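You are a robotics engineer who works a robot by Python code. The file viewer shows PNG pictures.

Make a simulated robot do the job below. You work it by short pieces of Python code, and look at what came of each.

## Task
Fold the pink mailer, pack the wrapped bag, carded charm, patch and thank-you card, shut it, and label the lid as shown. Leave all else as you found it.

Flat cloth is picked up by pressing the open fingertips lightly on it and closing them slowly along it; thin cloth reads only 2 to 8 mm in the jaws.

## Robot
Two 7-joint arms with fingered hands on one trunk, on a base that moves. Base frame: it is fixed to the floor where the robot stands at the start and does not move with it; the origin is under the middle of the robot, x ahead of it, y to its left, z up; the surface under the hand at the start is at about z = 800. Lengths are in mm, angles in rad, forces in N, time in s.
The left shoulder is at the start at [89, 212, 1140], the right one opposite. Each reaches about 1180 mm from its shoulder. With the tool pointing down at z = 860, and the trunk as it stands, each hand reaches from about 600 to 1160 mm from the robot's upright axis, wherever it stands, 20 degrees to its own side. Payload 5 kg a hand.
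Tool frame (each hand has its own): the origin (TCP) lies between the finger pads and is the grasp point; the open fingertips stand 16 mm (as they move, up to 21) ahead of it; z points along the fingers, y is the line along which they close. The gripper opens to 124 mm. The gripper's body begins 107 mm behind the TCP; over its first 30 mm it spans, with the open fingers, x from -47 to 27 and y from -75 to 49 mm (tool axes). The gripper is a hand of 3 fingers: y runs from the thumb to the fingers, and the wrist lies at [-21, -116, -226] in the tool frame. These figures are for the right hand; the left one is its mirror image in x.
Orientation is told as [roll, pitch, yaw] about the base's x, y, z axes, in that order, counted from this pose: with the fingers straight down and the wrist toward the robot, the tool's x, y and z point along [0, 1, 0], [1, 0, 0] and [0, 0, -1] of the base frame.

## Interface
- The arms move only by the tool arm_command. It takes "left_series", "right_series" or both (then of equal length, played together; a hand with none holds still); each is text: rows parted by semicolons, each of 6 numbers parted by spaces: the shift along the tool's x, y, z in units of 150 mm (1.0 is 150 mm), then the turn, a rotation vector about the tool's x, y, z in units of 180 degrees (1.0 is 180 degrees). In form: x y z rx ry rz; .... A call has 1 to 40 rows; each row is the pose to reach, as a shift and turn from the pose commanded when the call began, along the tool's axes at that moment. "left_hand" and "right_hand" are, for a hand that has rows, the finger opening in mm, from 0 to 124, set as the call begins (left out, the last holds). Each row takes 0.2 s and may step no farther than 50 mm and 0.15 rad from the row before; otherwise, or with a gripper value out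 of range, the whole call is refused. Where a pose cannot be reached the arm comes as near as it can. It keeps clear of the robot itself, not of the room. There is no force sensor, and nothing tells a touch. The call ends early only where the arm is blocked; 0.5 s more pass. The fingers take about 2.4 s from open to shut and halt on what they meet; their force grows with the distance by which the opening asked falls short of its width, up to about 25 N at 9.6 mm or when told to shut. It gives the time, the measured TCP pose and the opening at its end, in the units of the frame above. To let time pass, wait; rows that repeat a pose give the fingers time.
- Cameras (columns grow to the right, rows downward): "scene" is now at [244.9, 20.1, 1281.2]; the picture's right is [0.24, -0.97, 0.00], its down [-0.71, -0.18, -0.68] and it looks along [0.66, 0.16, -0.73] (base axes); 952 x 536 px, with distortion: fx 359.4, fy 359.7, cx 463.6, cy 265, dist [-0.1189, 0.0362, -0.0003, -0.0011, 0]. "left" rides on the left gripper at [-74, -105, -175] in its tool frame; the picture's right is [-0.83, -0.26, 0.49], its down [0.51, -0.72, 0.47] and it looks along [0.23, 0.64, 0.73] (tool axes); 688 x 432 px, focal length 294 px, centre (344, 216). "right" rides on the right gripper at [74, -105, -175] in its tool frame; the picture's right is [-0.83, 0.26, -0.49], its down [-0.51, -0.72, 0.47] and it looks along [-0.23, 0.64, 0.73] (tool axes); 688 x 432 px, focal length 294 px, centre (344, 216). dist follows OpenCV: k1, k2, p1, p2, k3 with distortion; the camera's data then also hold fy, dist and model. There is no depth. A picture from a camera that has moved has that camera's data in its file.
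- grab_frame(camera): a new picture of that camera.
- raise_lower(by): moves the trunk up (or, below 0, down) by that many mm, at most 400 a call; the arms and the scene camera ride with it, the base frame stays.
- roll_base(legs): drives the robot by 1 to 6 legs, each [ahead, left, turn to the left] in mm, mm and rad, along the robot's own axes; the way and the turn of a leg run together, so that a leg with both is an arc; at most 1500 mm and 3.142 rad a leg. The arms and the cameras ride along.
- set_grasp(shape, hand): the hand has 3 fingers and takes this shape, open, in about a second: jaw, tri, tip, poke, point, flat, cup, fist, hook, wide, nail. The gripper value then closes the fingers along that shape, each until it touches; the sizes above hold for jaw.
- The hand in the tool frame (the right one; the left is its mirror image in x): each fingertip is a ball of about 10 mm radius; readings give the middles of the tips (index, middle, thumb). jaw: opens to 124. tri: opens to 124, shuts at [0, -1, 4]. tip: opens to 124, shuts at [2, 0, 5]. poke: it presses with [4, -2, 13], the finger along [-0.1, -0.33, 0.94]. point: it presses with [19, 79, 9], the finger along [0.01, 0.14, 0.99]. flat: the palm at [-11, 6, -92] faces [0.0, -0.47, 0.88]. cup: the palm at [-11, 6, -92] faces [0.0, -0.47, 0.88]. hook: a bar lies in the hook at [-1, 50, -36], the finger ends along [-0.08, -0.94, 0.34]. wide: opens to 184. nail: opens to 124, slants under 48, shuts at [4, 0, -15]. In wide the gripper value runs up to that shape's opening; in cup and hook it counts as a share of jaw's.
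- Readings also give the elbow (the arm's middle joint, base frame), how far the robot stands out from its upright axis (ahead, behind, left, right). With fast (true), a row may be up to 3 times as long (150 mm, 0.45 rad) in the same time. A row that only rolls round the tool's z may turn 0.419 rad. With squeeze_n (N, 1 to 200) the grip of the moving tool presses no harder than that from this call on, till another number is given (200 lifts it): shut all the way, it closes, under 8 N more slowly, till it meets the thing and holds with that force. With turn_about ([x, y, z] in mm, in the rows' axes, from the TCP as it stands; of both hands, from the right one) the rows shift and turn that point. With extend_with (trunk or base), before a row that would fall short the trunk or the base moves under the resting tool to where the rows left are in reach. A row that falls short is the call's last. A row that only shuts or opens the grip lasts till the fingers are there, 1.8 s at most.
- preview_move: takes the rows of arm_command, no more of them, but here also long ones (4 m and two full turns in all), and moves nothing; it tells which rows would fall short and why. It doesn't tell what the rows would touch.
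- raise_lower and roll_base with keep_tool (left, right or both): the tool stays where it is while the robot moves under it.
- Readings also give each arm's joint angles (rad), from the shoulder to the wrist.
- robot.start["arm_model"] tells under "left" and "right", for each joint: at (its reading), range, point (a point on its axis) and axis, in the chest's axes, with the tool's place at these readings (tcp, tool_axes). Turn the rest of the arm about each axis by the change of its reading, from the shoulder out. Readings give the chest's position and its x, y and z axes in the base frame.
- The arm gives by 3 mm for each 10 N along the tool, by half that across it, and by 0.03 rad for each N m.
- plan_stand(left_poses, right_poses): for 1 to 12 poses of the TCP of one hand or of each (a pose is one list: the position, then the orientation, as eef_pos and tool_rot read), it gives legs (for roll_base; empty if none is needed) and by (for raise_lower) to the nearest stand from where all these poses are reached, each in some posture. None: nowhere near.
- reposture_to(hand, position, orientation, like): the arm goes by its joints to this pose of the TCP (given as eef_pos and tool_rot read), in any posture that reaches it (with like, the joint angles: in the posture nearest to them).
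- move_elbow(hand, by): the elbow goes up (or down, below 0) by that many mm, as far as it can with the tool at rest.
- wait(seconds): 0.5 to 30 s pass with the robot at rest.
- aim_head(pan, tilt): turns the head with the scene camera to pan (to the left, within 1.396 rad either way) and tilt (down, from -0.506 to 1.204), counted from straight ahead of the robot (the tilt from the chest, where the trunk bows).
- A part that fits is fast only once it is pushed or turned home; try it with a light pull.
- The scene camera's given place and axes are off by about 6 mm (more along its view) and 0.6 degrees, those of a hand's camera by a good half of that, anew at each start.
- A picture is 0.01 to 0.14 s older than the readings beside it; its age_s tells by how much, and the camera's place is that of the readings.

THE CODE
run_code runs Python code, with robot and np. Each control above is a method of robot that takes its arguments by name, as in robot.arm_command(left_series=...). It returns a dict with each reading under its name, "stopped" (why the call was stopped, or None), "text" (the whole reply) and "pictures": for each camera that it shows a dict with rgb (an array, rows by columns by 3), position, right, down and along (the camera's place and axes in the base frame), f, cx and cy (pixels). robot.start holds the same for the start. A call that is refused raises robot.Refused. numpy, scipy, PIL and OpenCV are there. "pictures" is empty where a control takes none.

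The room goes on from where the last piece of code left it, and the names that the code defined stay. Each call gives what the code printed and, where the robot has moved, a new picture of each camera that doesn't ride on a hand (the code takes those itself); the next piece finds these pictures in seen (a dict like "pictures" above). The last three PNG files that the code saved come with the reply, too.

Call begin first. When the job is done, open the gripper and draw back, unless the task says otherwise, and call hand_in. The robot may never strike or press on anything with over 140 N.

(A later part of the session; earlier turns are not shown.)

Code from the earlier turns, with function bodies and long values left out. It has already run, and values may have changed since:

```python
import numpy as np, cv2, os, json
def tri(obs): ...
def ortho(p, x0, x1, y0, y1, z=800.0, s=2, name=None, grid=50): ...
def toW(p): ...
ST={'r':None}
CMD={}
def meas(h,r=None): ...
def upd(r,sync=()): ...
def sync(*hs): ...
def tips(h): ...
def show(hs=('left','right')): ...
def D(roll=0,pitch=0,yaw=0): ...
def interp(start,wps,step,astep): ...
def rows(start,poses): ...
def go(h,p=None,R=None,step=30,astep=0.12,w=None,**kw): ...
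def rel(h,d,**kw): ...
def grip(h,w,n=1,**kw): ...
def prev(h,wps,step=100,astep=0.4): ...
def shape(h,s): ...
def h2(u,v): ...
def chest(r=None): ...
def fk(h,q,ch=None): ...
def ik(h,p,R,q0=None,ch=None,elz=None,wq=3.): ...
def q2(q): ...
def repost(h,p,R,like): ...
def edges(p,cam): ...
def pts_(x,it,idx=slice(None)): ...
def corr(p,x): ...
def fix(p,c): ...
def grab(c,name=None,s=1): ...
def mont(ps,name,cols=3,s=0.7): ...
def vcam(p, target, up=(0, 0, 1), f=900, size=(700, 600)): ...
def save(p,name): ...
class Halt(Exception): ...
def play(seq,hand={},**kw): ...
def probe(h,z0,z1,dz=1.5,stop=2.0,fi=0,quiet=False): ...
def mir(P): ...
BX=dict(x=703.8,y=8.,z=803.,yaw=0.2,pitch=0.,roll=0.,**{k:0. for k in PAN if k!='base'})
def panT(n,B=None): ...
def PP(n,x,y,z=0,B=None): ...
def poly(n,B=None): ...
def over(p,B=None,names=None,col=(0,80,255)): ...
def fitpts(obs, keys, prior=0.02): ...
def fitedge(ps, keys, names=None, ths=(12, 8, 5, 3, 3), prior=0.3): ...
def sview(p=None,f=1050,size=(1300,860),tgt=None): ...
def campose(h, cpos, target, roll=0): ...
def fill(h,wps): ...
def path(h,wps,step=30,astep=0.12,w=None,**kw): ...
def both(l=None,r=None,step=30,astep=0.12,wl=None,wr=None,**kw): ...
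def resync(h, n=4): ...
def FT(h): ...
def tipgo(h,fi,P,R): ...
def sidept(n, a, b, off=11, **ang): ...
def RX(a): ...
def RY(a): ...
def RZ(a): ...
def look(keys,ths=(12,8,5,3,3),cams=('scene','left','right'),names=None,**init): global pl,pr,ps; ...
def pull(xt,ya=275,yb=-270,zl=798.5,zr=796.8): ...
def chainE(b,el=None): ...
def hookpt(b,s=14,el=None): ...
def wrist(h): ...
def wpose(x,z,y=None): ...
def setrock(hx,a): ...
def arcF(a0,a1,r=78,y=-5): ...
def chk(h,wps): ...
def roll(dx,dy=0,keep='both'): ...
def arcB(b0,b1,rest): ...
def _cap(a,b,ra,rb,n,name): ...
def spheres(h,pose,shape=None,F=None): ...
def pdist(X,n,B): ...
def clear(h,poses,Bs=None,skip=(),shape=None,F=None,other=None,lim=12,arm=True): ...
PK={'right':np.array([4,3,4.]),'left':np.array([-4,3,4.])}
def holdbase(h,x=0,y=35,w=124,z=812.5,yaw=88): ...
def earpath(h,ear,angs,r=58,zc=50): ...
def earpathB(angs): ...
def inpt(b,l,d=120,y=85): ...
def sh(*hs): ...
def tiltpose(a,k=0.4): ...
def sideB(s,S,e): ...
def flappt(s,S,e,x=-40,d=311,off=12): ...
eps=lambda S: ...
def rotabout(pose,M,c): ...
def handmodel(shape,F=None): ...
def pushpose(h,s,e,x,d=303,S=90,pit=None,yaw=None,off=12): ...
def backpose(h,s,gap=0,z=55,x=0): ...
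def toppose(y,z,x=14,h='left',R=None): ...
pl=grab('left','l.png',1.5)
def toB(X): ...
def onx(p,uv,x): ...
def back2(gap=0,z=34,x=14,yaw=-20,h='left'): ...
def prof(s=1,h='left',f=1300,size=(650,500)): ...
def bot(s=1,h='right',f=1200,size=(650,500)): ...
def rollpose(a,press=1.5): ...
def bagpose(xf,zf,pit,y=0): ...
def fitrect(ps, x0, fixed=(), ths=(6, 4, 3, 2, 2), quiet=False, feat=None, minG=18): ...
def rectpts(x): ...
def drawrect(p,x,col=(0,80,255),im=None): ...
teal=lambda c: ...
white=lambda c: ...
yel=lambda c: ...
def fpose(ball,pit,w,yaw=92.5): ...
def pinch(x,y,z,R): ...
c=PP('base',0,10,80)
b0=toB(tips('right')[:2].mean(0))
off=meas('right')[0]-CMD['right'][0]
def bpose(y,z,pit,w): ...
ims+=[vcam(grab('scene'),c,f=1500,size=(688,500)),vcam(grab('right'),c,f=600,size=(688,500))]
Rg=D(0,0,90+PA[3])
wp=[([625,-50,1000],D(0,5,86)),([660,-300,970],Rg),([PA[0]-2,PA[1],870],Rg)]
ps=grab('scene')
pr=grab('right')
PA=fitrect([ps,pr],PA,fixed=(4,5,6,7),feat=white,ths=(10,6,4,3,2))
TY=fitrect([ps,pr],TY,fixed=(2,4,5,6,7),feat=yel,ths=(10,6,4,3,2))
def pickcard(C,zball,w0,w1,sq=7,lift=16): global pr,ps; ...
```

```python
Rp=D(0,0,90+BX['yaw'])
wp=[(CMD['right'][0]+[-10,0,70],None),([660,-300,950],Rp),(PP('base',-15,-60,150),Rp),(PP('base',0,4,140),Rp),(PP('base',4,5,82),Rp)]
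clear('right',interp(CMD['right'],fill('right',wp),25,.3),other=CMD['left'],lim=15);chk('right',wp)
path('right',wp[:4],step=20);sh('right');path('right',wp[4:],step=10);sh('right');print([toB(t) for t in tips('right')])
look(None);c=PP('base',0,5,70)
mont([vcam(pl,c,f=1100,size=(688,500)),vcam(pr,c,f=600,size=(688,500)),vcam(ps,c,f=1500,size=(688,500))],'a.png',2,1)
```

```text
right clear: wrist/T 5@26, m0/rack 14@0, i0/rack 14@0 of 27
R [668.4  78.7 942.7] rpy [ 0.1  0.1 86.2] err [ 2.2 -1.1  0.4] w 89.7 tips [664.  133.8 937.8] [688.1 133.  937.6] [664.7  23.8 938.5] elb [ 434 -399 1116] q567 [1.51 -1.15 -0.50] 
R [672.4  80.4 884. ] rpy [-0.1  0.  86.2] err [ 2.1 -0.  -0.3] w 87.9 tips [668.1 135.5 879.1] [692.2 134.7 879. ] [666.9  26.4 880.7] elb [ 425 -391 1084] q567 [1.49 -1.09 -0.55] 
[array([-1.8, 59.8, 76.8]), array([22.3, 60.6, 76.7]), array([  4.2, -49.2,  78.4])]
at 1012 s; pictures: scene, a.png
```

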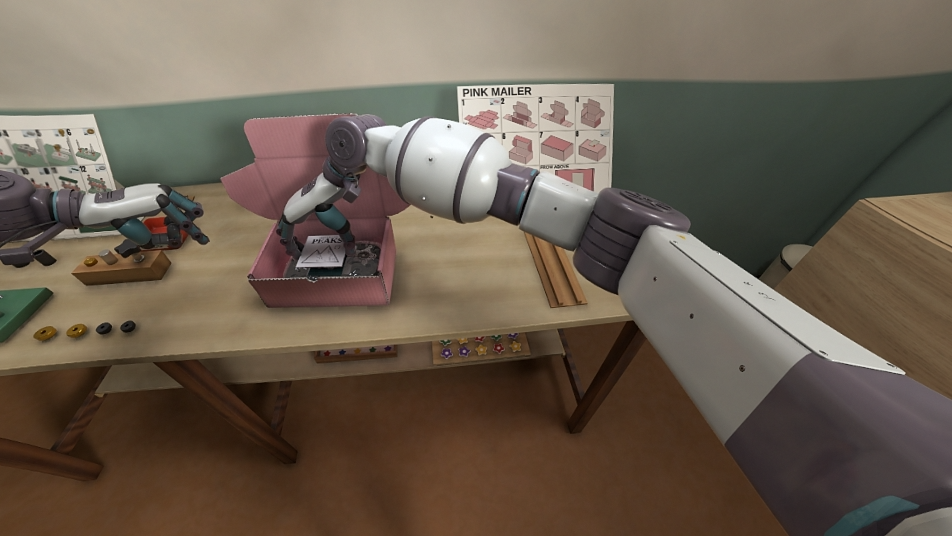

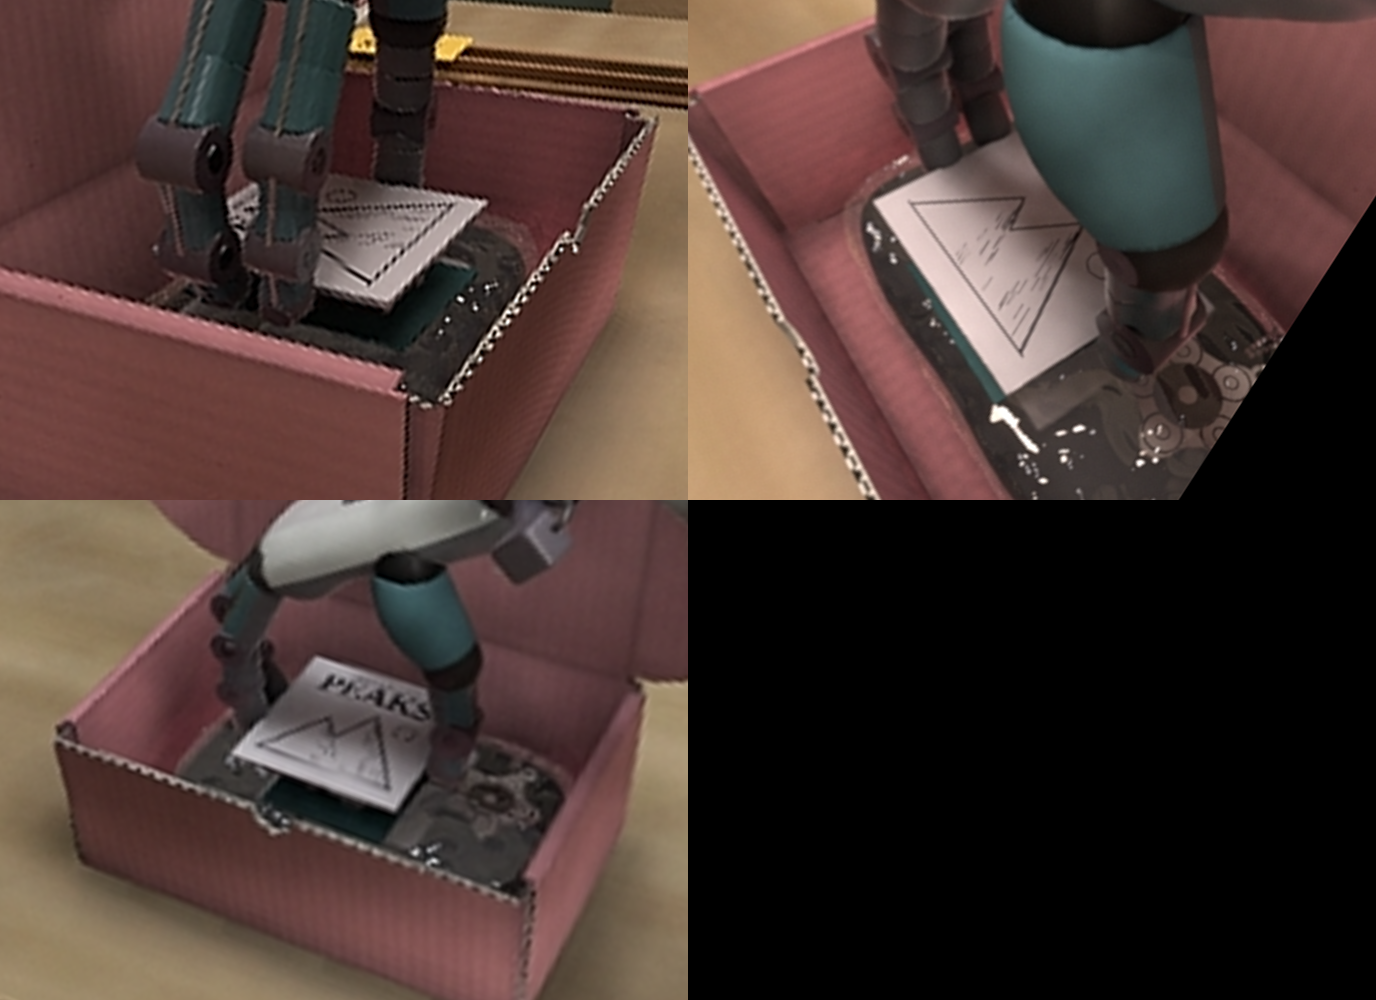

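```python
go('right',PP('base',4,5,71),Rp,step=4);sh('right')
grip('right',104,2);rel('right',[-5,0,35],step=10)
look(None);ims=[vcam(pl,c,f=1100,size=(688,500)),vcam(pr,c,f=600,size=(688,500))]
Rg=D(0,0,90+TY[3])
path('right',[(PP('base',-20,-10,170),Rp),([660,-250,970],Rg)],step=28,w=88)
roll(40,-110);resync('right',2);resync('left',2)
wp=[([TY[0]-30,TY[1],900],Rg),([TY[0]-2,TY[1],862],Rg)];clear('right',interp(CMD['right'],wp,25,.3),lim=30);chk('right',wp)
path('right',wp,step=25);resync('right',3);sh('right')
ps=grab('scene');pr=grab('right')
TY=fitrect([ps,pr],TY,fixed=(4,5,6,7),feat=yel,ths=(8,6,4,3,2))
mont(ims+[drawrect(vcam(ps,TY[:3],f=1800,size=(688,500)),TY),drawrect(vcam(pr,TY[:3],f=600,size=(688,500)),TY)],'b.png',2,1)
```

```text
R [672.2  80.6 873.7] rpy [-0.1  0.  86.2] err [2.  0.1 0.4] w 87.9 tips [667.9 135.7 868.8] [692.  134.9 868.7] [666.7  26.5 870.4] elb [ 423 -392 1078] q567 [1.49 -1.08 -0.56] 
base [ -59.2 -252.5    0. ] 0.31 None
right clear: wrist/sheet 5@10, i0/rack 15@10, m0/rack 15@10, t0/rack 17@10 of 11
R [ 808.8 -411.   861.3] rpy [ 0.1  0.  91.3] err [ 0. -0.  0.] w 87.3 tips [ 799.6 -357.8  855.9] [ 822.3 -356.6  856.5] [ 809.9 -466.1  857.3] elb [ 415 -677 1090] q567 [1.76 -1.36 -1.23] 
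[ 817.5 -409.2  818.5    2.3  100.1   70.2    0.     0. ] n [19, 21] med 0.19
at 1027 s; pictures: scene, b.png
```

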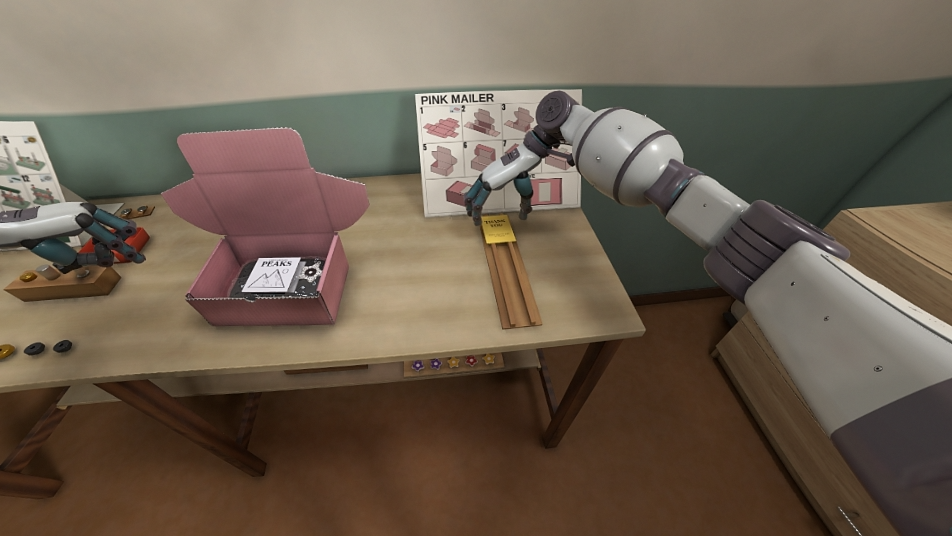

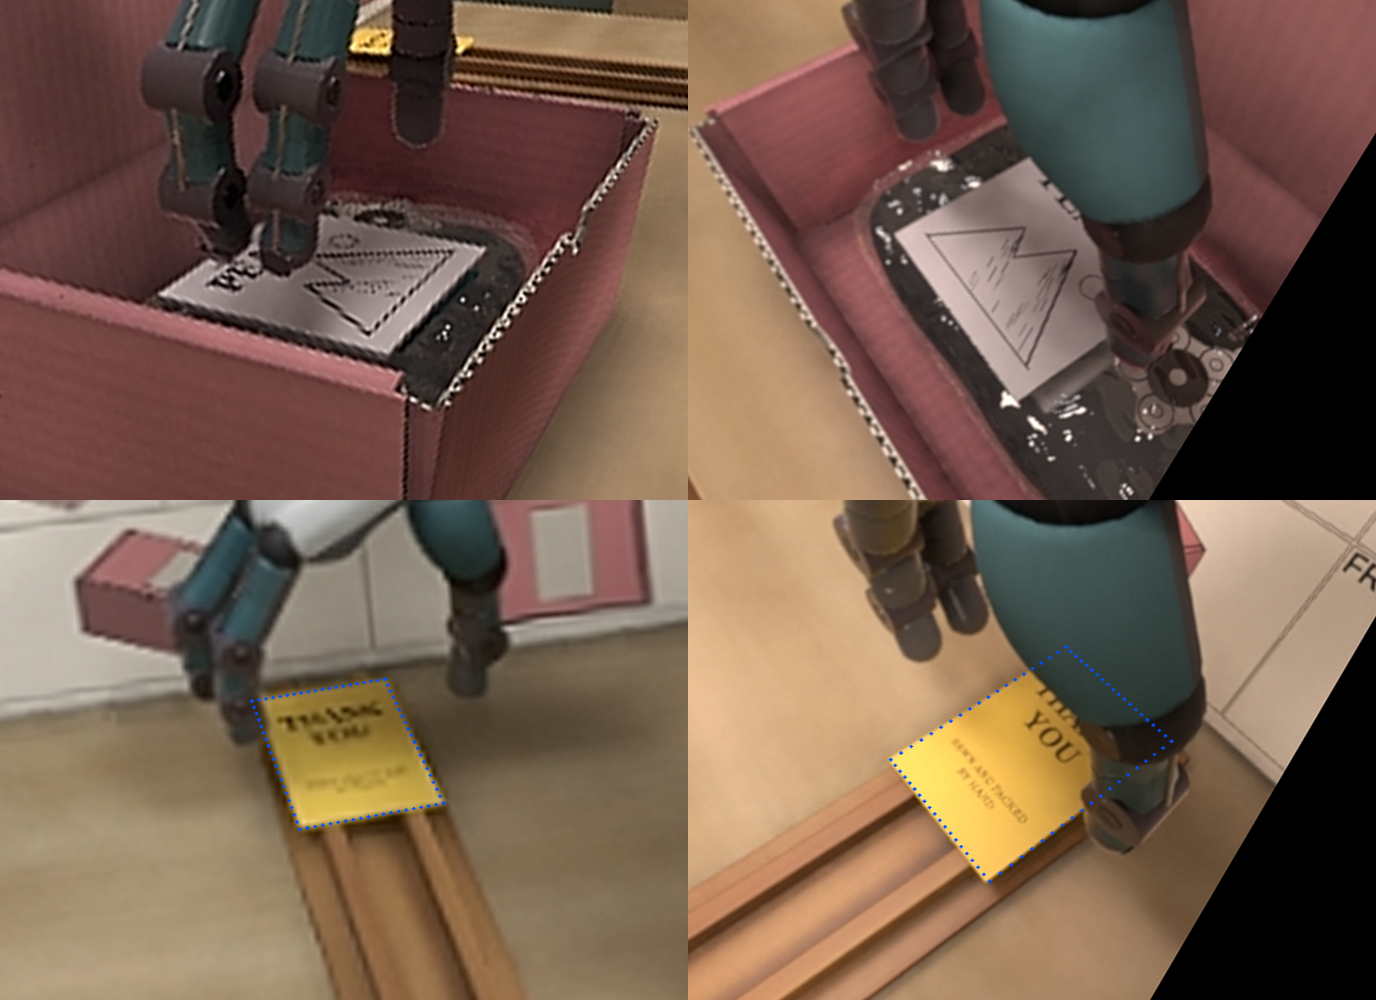

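```python
R=D(0,0,90+TY[3]);tgt=np.array([TY[0]-3,TY[1]+0.5,821.0])
go('right',tgt+[0,0,8],R,step=10,w=82);resync('right',3)
go('right',tgt,R,step=4);resync('right',5);print(CMD['right'][0]-tgt)
go('right',tgt,R);sh('right')
grip('right',62,3,squeeze_n=3);sh('right')
for d in (4,10):
    rel('right',[0,0,d],step=4);sh('right')
ps=grab('scene');pr=grab('right');c=meas('right')[0]
mont([vcam(ps,c,f=1800,size=(688,500)),vcam(pr,c,f=600,size=(688,500))],'a.png',2,1)
```

```text
[ 0.3 -0.2  1.6]
R [ 814.6 -408.8  820.1] rpy [ 0.1 -0.  92.4] err [ 0.2 -0.1 -0.9] w 81.2 tips [ 805.  -357.2  815.3] [ 828.  -358.1  815.8] [ 816.8 -459.6  815.7] elb [ 420 -658 1076] q567 [1.77 -1.34 -1.31] 
R [ 814.7 -408.8  820.2] rpy [ 0.1 -0.  92.4] err [ 0.3 -0.1 -0.8] w 66.5 tips [ 805.3 -367.4  815.1] [ 828.  -366.3  815.4] [ 816.2 -454.2  815.4] elb [ 420 -658 1076] q567 [1.77 -1.34 -1.31] 
R [ 814.3 -407.4  826.2] rpy [-0.1  0.1 92.4] err [-0.1  1.2  1.2] w 66.5 tips [ 804.9 -366.   821. ] [ 827.6 -365.   821.3] [ 815.8 -452.8  821.5] elb [ 422 -660 1076] q567 [1.76 -1.34 -1.30] 
R [ 815.2 -409.2  834.6] rpy [-0.1  0.1 92.4] err [ 0.8 -0.5 -0.4] w 66.5 tips [ 805.8 -367.8  829.4] [ 828.5 -366.7  829.7] [ 816.7 -454.6  829.9] elb [ 422 -659 1083] q567 [1.76 -1.35 -1.29]
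at 1035 s; pictures: scene, a.png
```

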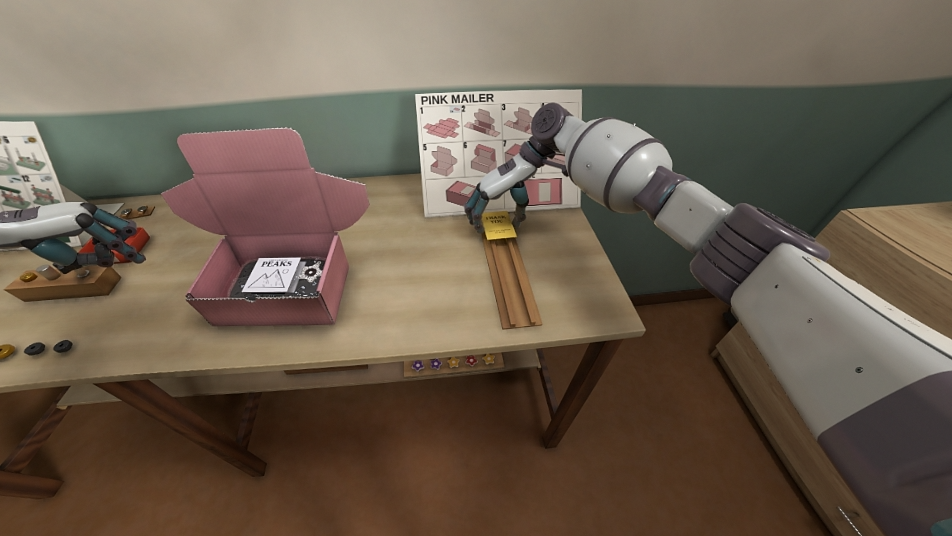

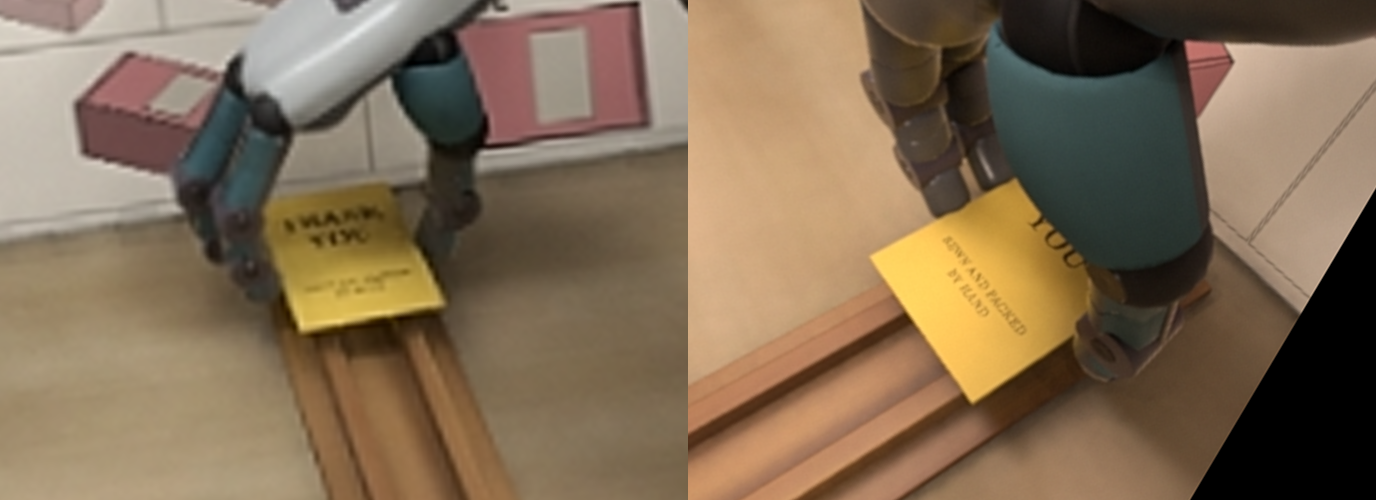

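```python
wp=[(CMD['right'][0]+[-25,0,60],None),([700,-330,940],Rp),(PP('base',-15,-150,150),Rp),(PP('base',-5,4,145),Rp),(PP('base',4,5,92),Rp),(PP('base',4,5,81),Rp)]
clear('right',interp(CMD['right'],fill('right',wp),25,.3),other=CMD['left'],lim=15);chk('right',wp)
path('right',wp[:4],step=20);sh('right');assert ST['r']['right_width']>64
path('right',wp[4:],step=8);sh('right');print([toB(t) for t in tips('right')])
look(None);c=PP('base',0,5,70);ims=[vcam(pl,c,f=1100,size=(688,500)),vcam(pr,c,f=600,size=(688,500))]
grip('right',84,2,squeeze_n=25);rel('right',[-8,0,45],step=10)
look(None)
mont(ims+[vcam(pl,c,f=1100,size=(688,500)),vcam(pr,c,f=600,size=(688,500))],'a.png',2,1)
```

```text
right clear: wrist/T 4@29, i0/rack 8@0, m0/rack 8@0, t0/rack 8@0, wrist/sheet 9@0 of 31
R [663.8  81.1 948.2] rpy [-0.1  0.2 86.3] err [2.6 1.  0.9] w 66.9 tips [658.8 123.3 943. ] [681.4 121.9 943.3] [660.5  35.8 943.5] elb [ 478 -422 1116] q567 [1.44 -1.12 -0.37] 
R [670.2  81.  883.1] rpy [-0.1 -0.1 86.5] err [-0.1  0.6 -0.2] w 66.9 tips [665.1 123.2 878. ] [687.7 121.9 878.4] [667.   35.7 878.3] elb [ 465 -419 1081] q567 [1.40 -1.07 -0.44] 
[array([-4. , 47.3, 75.7]), array([18.7, 47.5, 76.1]), array([  3.7, -39.8,  76. ])]
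at 1047 s; pictures: scene, a.png
```

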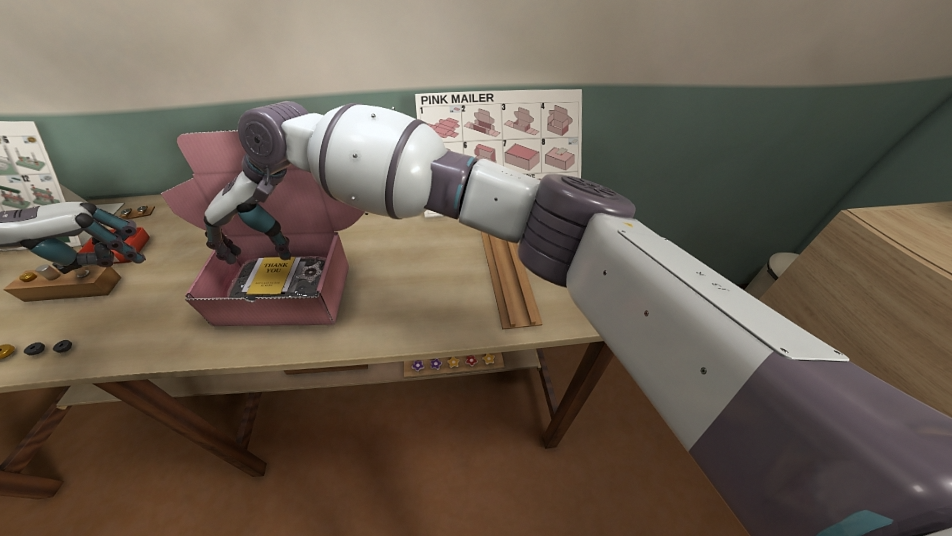

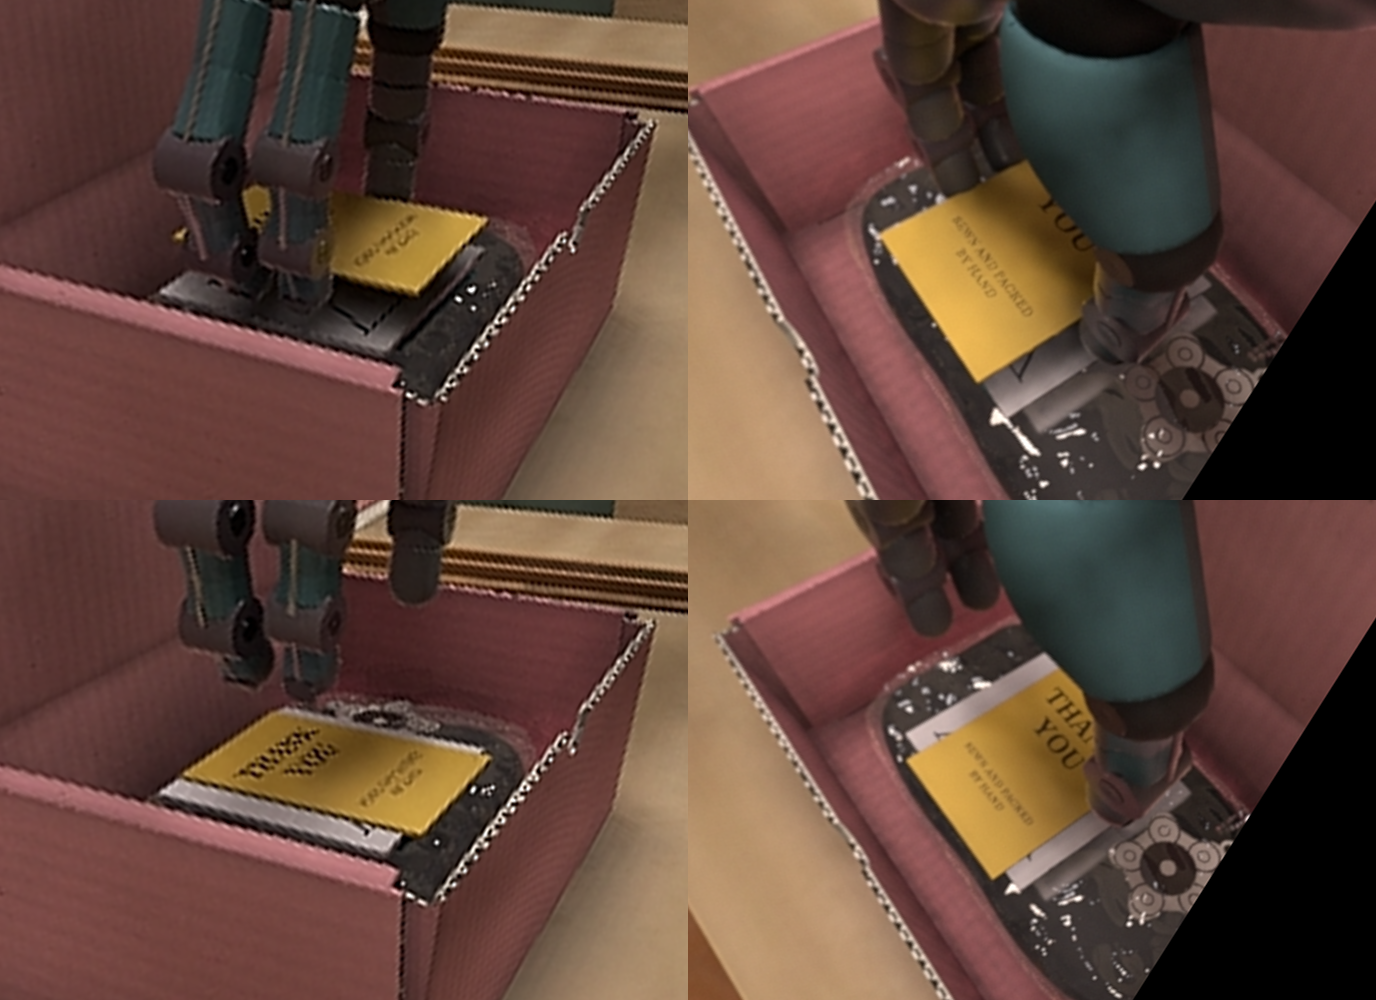

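```python
wp=[(CMD['right'][0]+[-25,-10,70],None),([590,-120,1060],D(0,-20,45))];chk('right',wp);path('right',wp,step=28)
roll(-30,320);upd(robot.aim_head(pan=0,tilt=0.65));resync('right',2);resync('left',2);sh()
look(['x','y','yaw','F','B','lid','T'],ths=(10,6,4,3))
save(over(sview(ps,f=950,tgt=PP('base',30,0,130))),'s.png')
def holdT(h,y,d=391,pit=-25,rl=25,B=None):
    B=B or BX;s=1 if h=='right' else -1
    R=RZ(B['yaw'])@D(s*rl,0,0);R=RZ(B['yaw'])@RY(pit)@D(s*rl,0,0)
    return (PP('T',d,y,0,B)-R@np.array([0,0,4.5]),R)
print(ST['r']['trunk travel'] if 'trunk travel' in ST['r'] else [k for k in ST['r']])
for rl in (0,20,35):
    p_,R_=holdT('right',55,rl=rl);q,e_,pts=ik('right',p_,R_);print(rl,p_,q2(q),round(e_,1),pts[3],pts[5])
```

```text
base [-90.8  63.5   0. ] 0.312 None
L [658.5 302.1 948.8] rpy [  0.  -28.1 -64.7] err [-0. -0.  0.] w 0.0 tips [654.9 296.5 946.4] [657.4 334.5 996.8] [639.2 323.5 991.2] elb [ 195  695 1155] q567 [2.39 -0.64 -1.17] 
R [ 587.5 -125.4 1059.5] rpy [ -0.  -20.2  45.3] err [0. 0. 0.] w 83.8 tips [ 617.3  -83.9 1072.5] [ 634.  -100.1 1072.8] [ 553.3 -160.7 1037.3] elb [ 166 -583 1160] q567 [1.37 -0.74 0.13] 
{'x': 666.3, 'y': 76.6, 'yaw': -3.9, 'F': 84.0, 'B': 85.0, 'lid': 5.0, 'T': -2.0} n 1510 med 0.7
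['stopped', 'text', 'clock', 'left_eef_pos', 'left_tool_rot', 'left_width', 'left_shape', 'left_fingertips', 'left_joint angles', 'left_elbow', 'right_eef_pos', 'right_tool_rot', 'right_width', 'right_shape', 'right_fingertips', 'right_joint angles', 'right_elbow', "left joints allow a turn about the tool's z of", 'trunk travel left (down, up)', 'robot x, y, heading', 'stands out', 'chest position', 'chest axes', 'head pan, tilt', 'pictures']
0 [ 756.3  125.6 1119.5] [1.78 0.35 -1.16 1.79 0.31 -1.61 1.19] 0.1 [ 430.  -281.  1127.9] [ 555.1  117.8 1274.9]
20 [ 756.3  124.  1119.2] [1.60 0.44 -0.96 1.86 0.36 -1.32 1.22] 0.1 [ 393.3 -322.4 1061.9] [ 558.8   40.  1255.7]
35 [ 756.5  123.  1118.7] [1.44 0.46 -0.81 1.88 0.44 -1.09 1.20] 0.1 [ 359.6 -335.  1007.5] [ 569.1  -11.5 1226.1]
at 1059 s; pictures: scene, s.png
```

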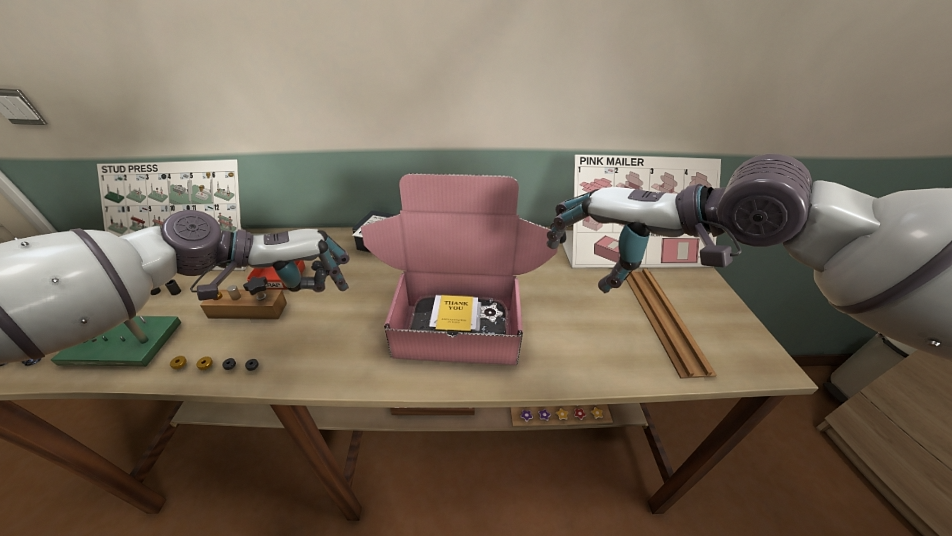

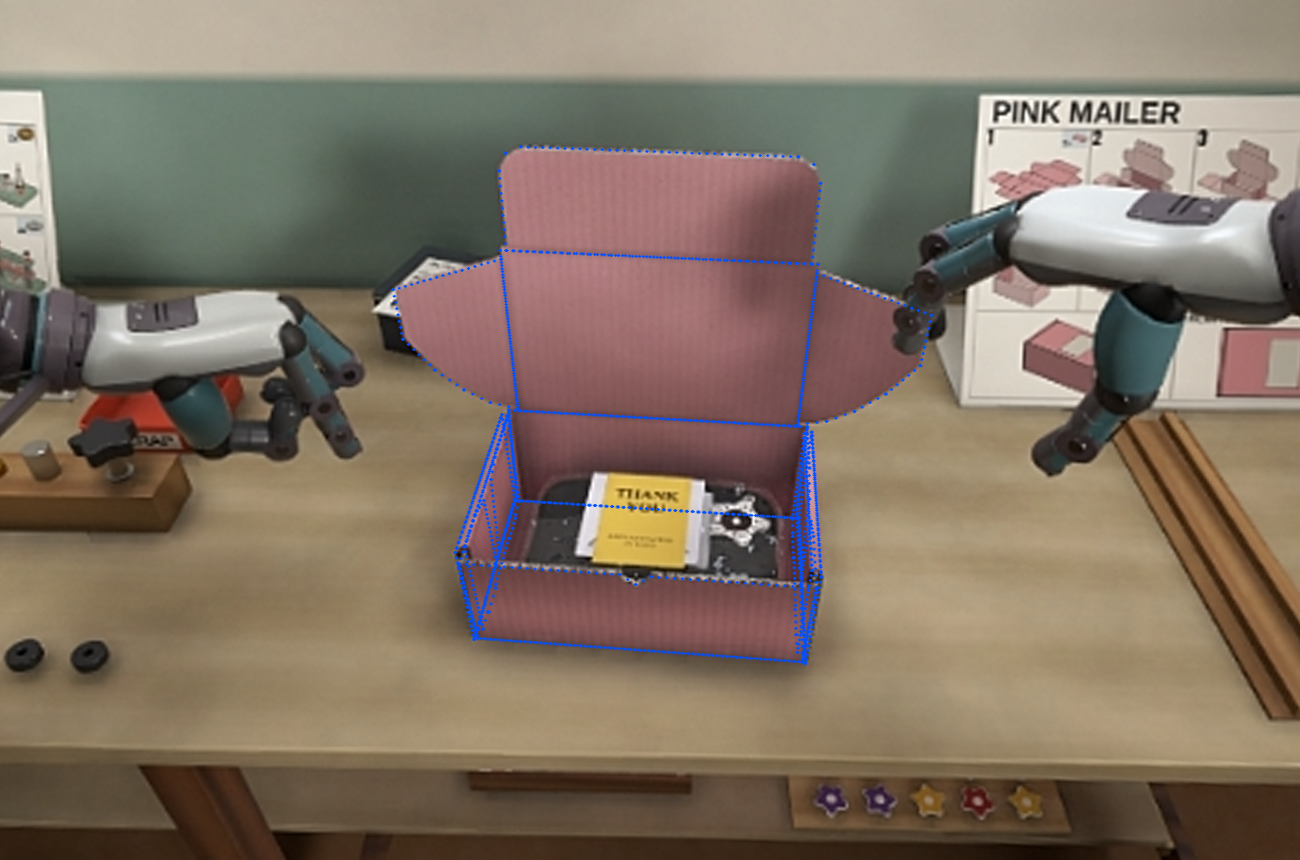

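```python
def holdT(h,y,d=388,pit=0,rl=30,B=None):
    B=B or BX;s=1 if h=='right' else -1
    R=RZ(B['yaw'])@RY(pit)@D(s*rl,0,0)
    return (PP('T',d,y,0,B)-R@np.array([0,0,4.5]),R)
def wingpose(h,w,a=90,b=70,off=12.5,B=None,pit=None,yaw=None):
    s=1 if h=='left' else -1;n='WL' if s>0 else 'WR';B=dict(B or BX,**{n:w})
    R=D(0,np.interp(w,[0,90,135],[-42,-42,-42]) if pit is None else pit,-s*(np.interp(w,[0,40,90,135],[95,88,70,55]) if yaw is None else yaw)+B['yaw'])
    return (PP(n,175+a,s*(117+b),-off,B)-R@PK[h],R),B
H=holdT('right',55);q,e_,pts=ik('right',*H);print(H[0],q2(q),round(e_,1),pts[3],pts[5])
wpH=[(H[0]+[-90,-90,50],H[1]),(H[0]+[0,-20,45],H[1]),H];print(prev('right',wpH))
clear('right',interp(CMD['right'],wpH,20,.2),lim=15)
B8=dict(BX,lid=-3,T=0)
ws=np.arange(0,136,9.)
PB=[wingpose('left',w,B=B8) for w in ws];P=[x[0] for x in PB];Bs=[x[1] for x in PB]
pre=[(P[0][0]+[15,70,0],P[0][1]),(P[0][0]+[15,0,0],P[0][1])]
clear('left',interp(CMD['left'],pre,20,.2),[B8]*40,lim=15)
clear('left',P,Bs,skip=[('i0','WL')],other=holdT('right',55,B=B8),lim=15)
print(prev('left',pre+P[::3]))
q=None
for p_,R_ in pre+P[::3]:
    q,e_,pts=ik('left',p_,R_,q);print(q2(q),round(e_,1),pts[3])
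```

```text
[ 757.9  123.2 1116.3] [1.78 0.49 -1.06 1.67 0.94 -1.27 1.31] 0.1 [ 408.3 -345.5 1139.3] [ 633.5    0.1 1300.9]
every row is in reach
right fingertips at the last pose, as now bent (base frame): [[731.0, 370.0, 1116.0], [737.0, 351.0, 1104.0], [632.0, 338.0, 1112.0]]
right clear: m0/T 11@12 of 20
left clear: IK/ -9@9, t0/WL 11@11, i1/WL 11@11, i0/WL 13@10 of 12
left clear: i1/WL -3@0, t0/WL 7@0, m1/WL 14@15 of 16
left hand would fall short: row 2, 3 (row 2: the arm is stretched; short by 12.0 mm and 0.052 rad; another posture of the arm reaches the last pose; with extend_with the robot looks for a place from which the rows are in reach)
left fingertips at the last pose, as now bent (base frame): [[631.0, 360.0, 995.0], [609.0, 403.0, 1036.0], [599.0, 384.0, 1031.0]]
[1.84 0.38 -1.20 0.16 2.56 -1.88 -1.80] 17.2 [ 430.1  423.3 1156.7]
[1.84 0.30 -1.20 0.16 2.57 -1.84 -1.78] 2.4 [ 440.2  387.1 1154.8]
[1.78 0.45 -1.19 0.47 2.59 -1.71 -1.70] 0.1 [ 414.2  452.7 1132.6]
[1.69 0.65 -1.16 0.89 2.62 -1.46 -1.59] 0.1 [ 359.9  540.7 1110.6]
[1.62 0.80 -1.14 1.20 2.62 -1.19 -1.50] 0.0 [ 311.   595.9 1101.9]
[1.57 0.90 -1.15 1.45 2.60 -0.88 -1.41] 0.0 [ 272.   631.4 1101.1]
[1.56 0.95 -1.20 1.63 2.54 -0.58 -1.31] 0.0 [ 256.6  645.5 1106.9]
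[1.65 0.95 -1.35 1.73 2.46 -0.30 -1.17] 0.0 [ 264.4  646.1 1126.6]
at 1059 s; pictures: scene
```

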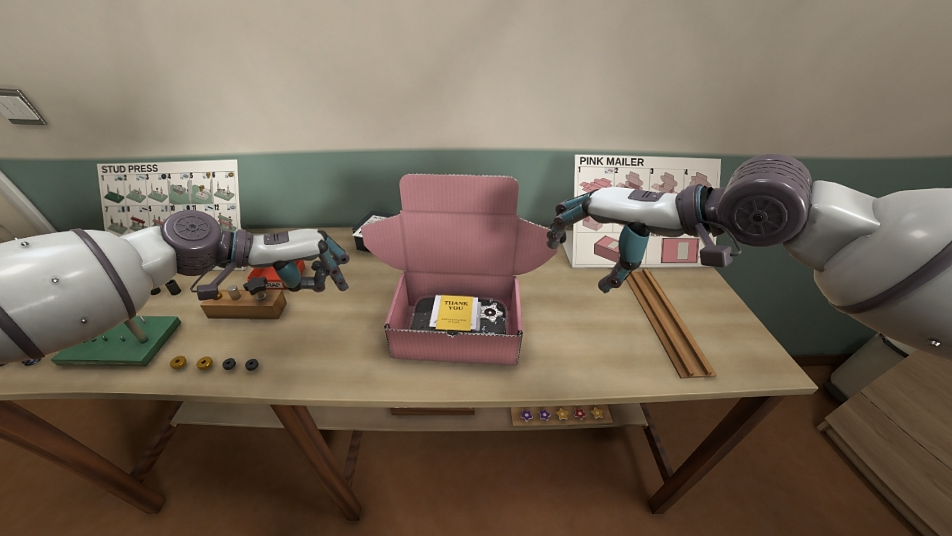

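```python
roll(70,0);resync('right',2);resync('left',2)
look(['x','y','yaw','B','lid','T'],ths=(8,5,3))
H=holdT('right',55)
wpH=[(H[0]+[-90,-110,40],H[1]),(H[0]+[0,-22,45],H[1])];chk('right',wpH+[H])
path('right',wpH,step=28,w=44);resync('right',3);go('right',*H,step=10);sh('right')
look(['x','y','yaw','B','lid','T'],ths=(8,5,3));print([np.round((t-panT('T')[1])@panT('T')[0],1) for t in tips('right')])
mont([over(vcam(pl,PP('T',380,50),f=700,size=(688,500))),over(vcam(pr,PP('T',380,50),f=450,size=(688,500)))],'a.png',2,1)
```

```text
base [-24.3  62.6   0. ] 0.309 None
{'x': 665.7, 'y': 76.8, 'yaw': -3.9, 'B': 84.9, 'lid': 4.8, 'T': 1.3} n 1508 med 0.75
R [ 754.   121.4 1118.2] rpy [30.1 -0.1 -4. ] err [-0.9 -2.3  1.9] w 45.1 tips [ 786.   128.5 1117.8] [ 785.   108.2 1106.4] [ 721.1  124.8 1115.2] elb [ 462 -373 1132] q567 [0.92 -1.34 1.43] 
{'x': 665.8, 'y': 76.6, 'yaw': -3.9, 'B': 84.9, 'lid': 4.2, 'T': 2.0} n 1074 med 0.76
[array([392.8,  60. , -29.4]), array([381.5,  39.7, -29.6]), array([391.5,  51.9,  35.1])]
at 1068 s; pictures: scene, a.png
```

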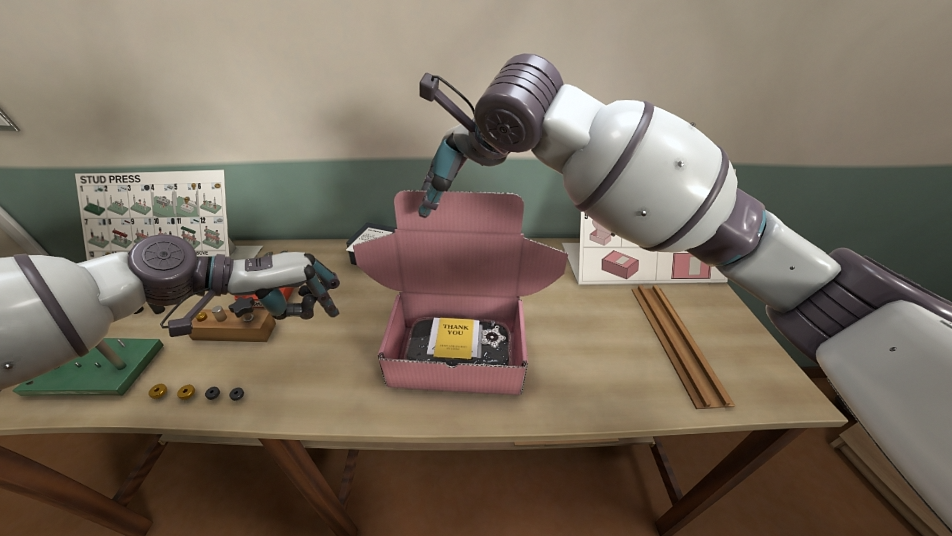

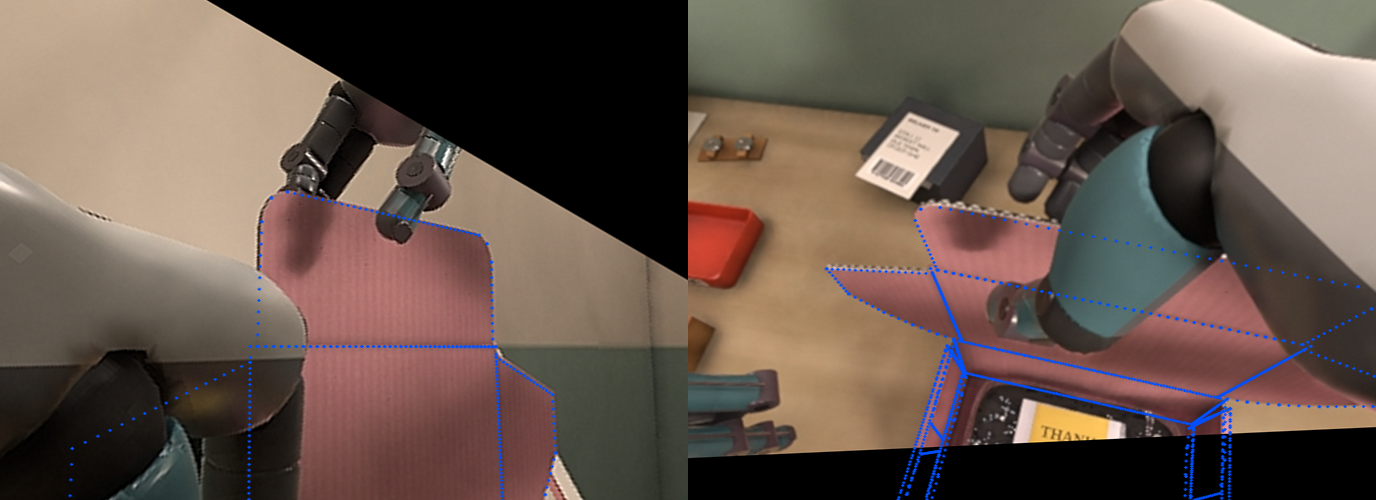

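```python
rel('right',RZ(BX['yaw'])@[3,0,-3]);grip('right',0,2,squeeze_n=25);sh('right')
def leanlid(h,a,press=0,G=None):
    G=G or CMD[h];piv=PP('B',175,0);Rb=RZ(BX['yaw']);M=Rb@RY(a)@Rb.T
    return (piv+M@(G[0]-piv)-[0,0,press],M@G[1])
G=CMD['right'];path('right',[leanlid('right',a,p_,G) for a,p_ in ((3,.5),(6,1),(8,2))],step=8);sh('right')
look(['x','y','yaw','B','lid','T'],lid=-3,ths=(12,8,5,3))
ws=np.arange(0,136,7.5)
def wingpose(h,w,a=90,b=72,off=13,B=None,pit=-42,yaw=None):
    s=1 if h=='left' else -1;n='WL' if s>0 else 'WR';B=dict(B or BX,**{n:w})
    R=D(0,pit,-s*(np.interp(w,[0,40,90,135],[95,88,76,68]) if yaw is None else yaw)+B['yaw'])
    return (PP(n,175+a,s*(117+b),-off,B)-R@PK[h],R),B
PB=[wingpose('left',w) for w in ws];P=[x[0] for x in PB];Bs=[x[1] for x in PB]
pre=[(P[0][0]+[14,65,0],P[0][1]),(P[0][0]+[14,0,0],P[0][1])]
clear('left',interp(CMD['left'],pre,20,.2),lim=15)
clear('left',P,Bs,skip=[('i0','WL')],other=CMD['right'],lim=15)
chk('left',pre+P[::3]);path('left',pre,step=20);resync('left',2);sh('left')
look(None)
mont([over(vcam(ps,PP('lid',250,60),f=800,size=(688,500))),over(vcam(pr,PP('lid',250,130),f=600,size=(688,500)))],'a.png',2,1)
```

```text
R [ 758.5  121.5 1114.7] rpy [30.  -0.2 -4. ] err [ 0.7 -1.9  1.4] w 0.0 tips [ 765.6  129.7 1116.5] [ 763.3  110.9 1103.2] [ 746.6  123.6 1112.1] elb [ 460 -373 1132] q567 [0.91 -1.34 1.43] 
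R [ 786.9  120.2 1111.8] rpy [29.9  8.1 -4.1] err [-0.7 -1.2  2.9] w 0.0 tips [ 793.8  128.9 1112.5] [ 789.8  108.7 1099.8] [ 774.8  122.3 1111. ] elb [ 473 -355 1139] q567 [1.06 -1.36 1.35] 
{'x': 665.3, 'y': 78.7, 'yaw': -4.4, 'B': 84.5, 'lid': -0.6, 'T': -0.9} n 1029 med 0.83
left clear: i1/WL 12@11, i0/WL 13@11, t0/WL 13@11 of 12
left clear: i1/WL -1@0, t0/WL 9@0, m1/WL 11@18 of 19
L [808.  263.4 988.6] rpy [ -0.2 -41.8 -99.3] err [ 0.   0.  -0.1] w 0.0 tips [801.8 260.3 987.1] [ 827.3  300.9 1028.2] [ 805.9  301.1 1023.3] elb [ 426  528 1086] q567 [2.47 -1.58 -1.55]
at 1077 s; pictures: scene, a.png
```

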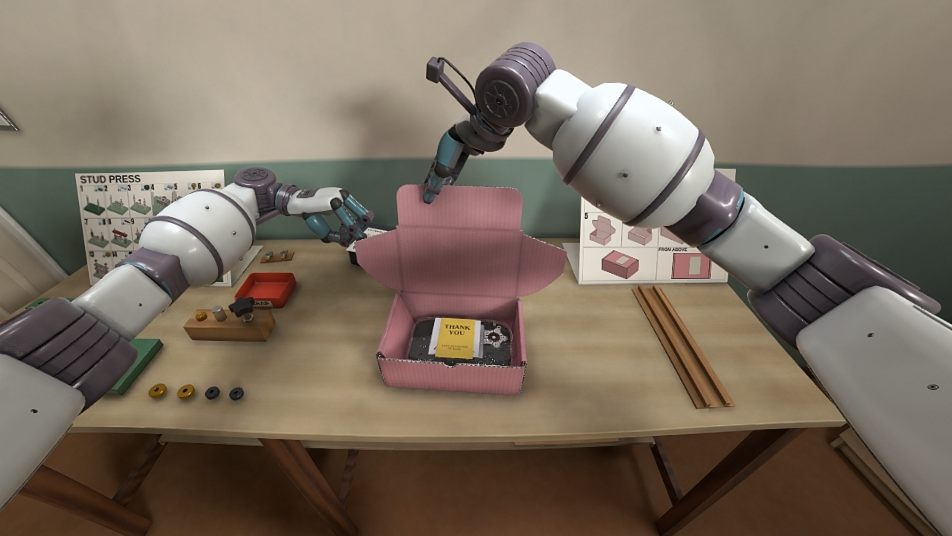

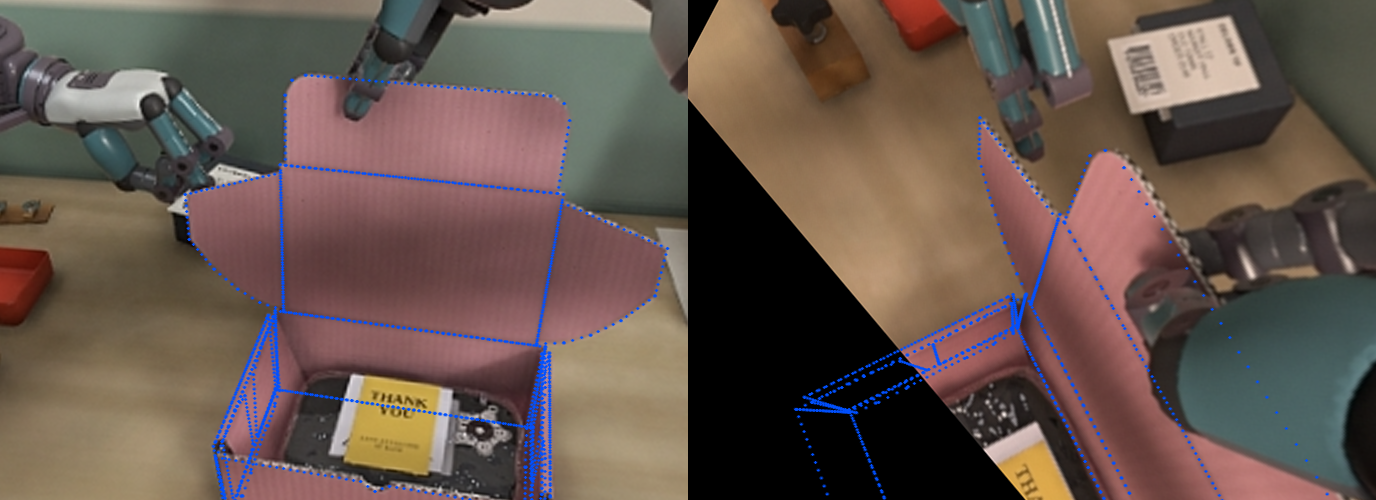

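```python
ims=[]
for lo,hi in ((0,7),(7,13)):
    path('left',P[lo:hi],step=10);sh()
    look(['x','y','yaw','lid','T','WL'],WL=ws[hi-1]-2,ths=(15,8,5,3))
    ims+=[over(vcam(ps,PP('lid',230,60),f=800,size=(688,500))),over(vcam(pr,PP('lid',250,110),f=600,size=(688,500)))]
    if abs(BX['yaw']+4.4)>4: break
mont(ims,'a.png',2,1)
```

```text
L [737.2 255.8 993.5] rpy [ -0.2 -42.1 -90.9] err [-0.7 -0.  -0.7] w 0.0 tips [732.3 253.7 990.3] [ 750.9  296.  1032.8] [ 729.5  292.8 1027.3] elb [ 339  617 1064] q567 [2.49 -1.26 -1.42] 
R [ 785.9  119.  1109.2] rpy [29.9  8.  -3.8] err [-1.7 -2.4  0.3] w 0.0 tips [ 791.3  127.3 1108.2] [ 790.2  110.9 1097.4] [ 773.7  121.1 1108.4] elb [ 476 -352 1140] q567 [1.06 -1.36 1.35] 
{'x': 654.3, 'y': 59.5, 'yaw': 4.6, 'lid': -5.0, 'T': -5.5, 'WL': 20.3} n 1027 med 1.07
at 1079 s; pictures: scene, a.png
```

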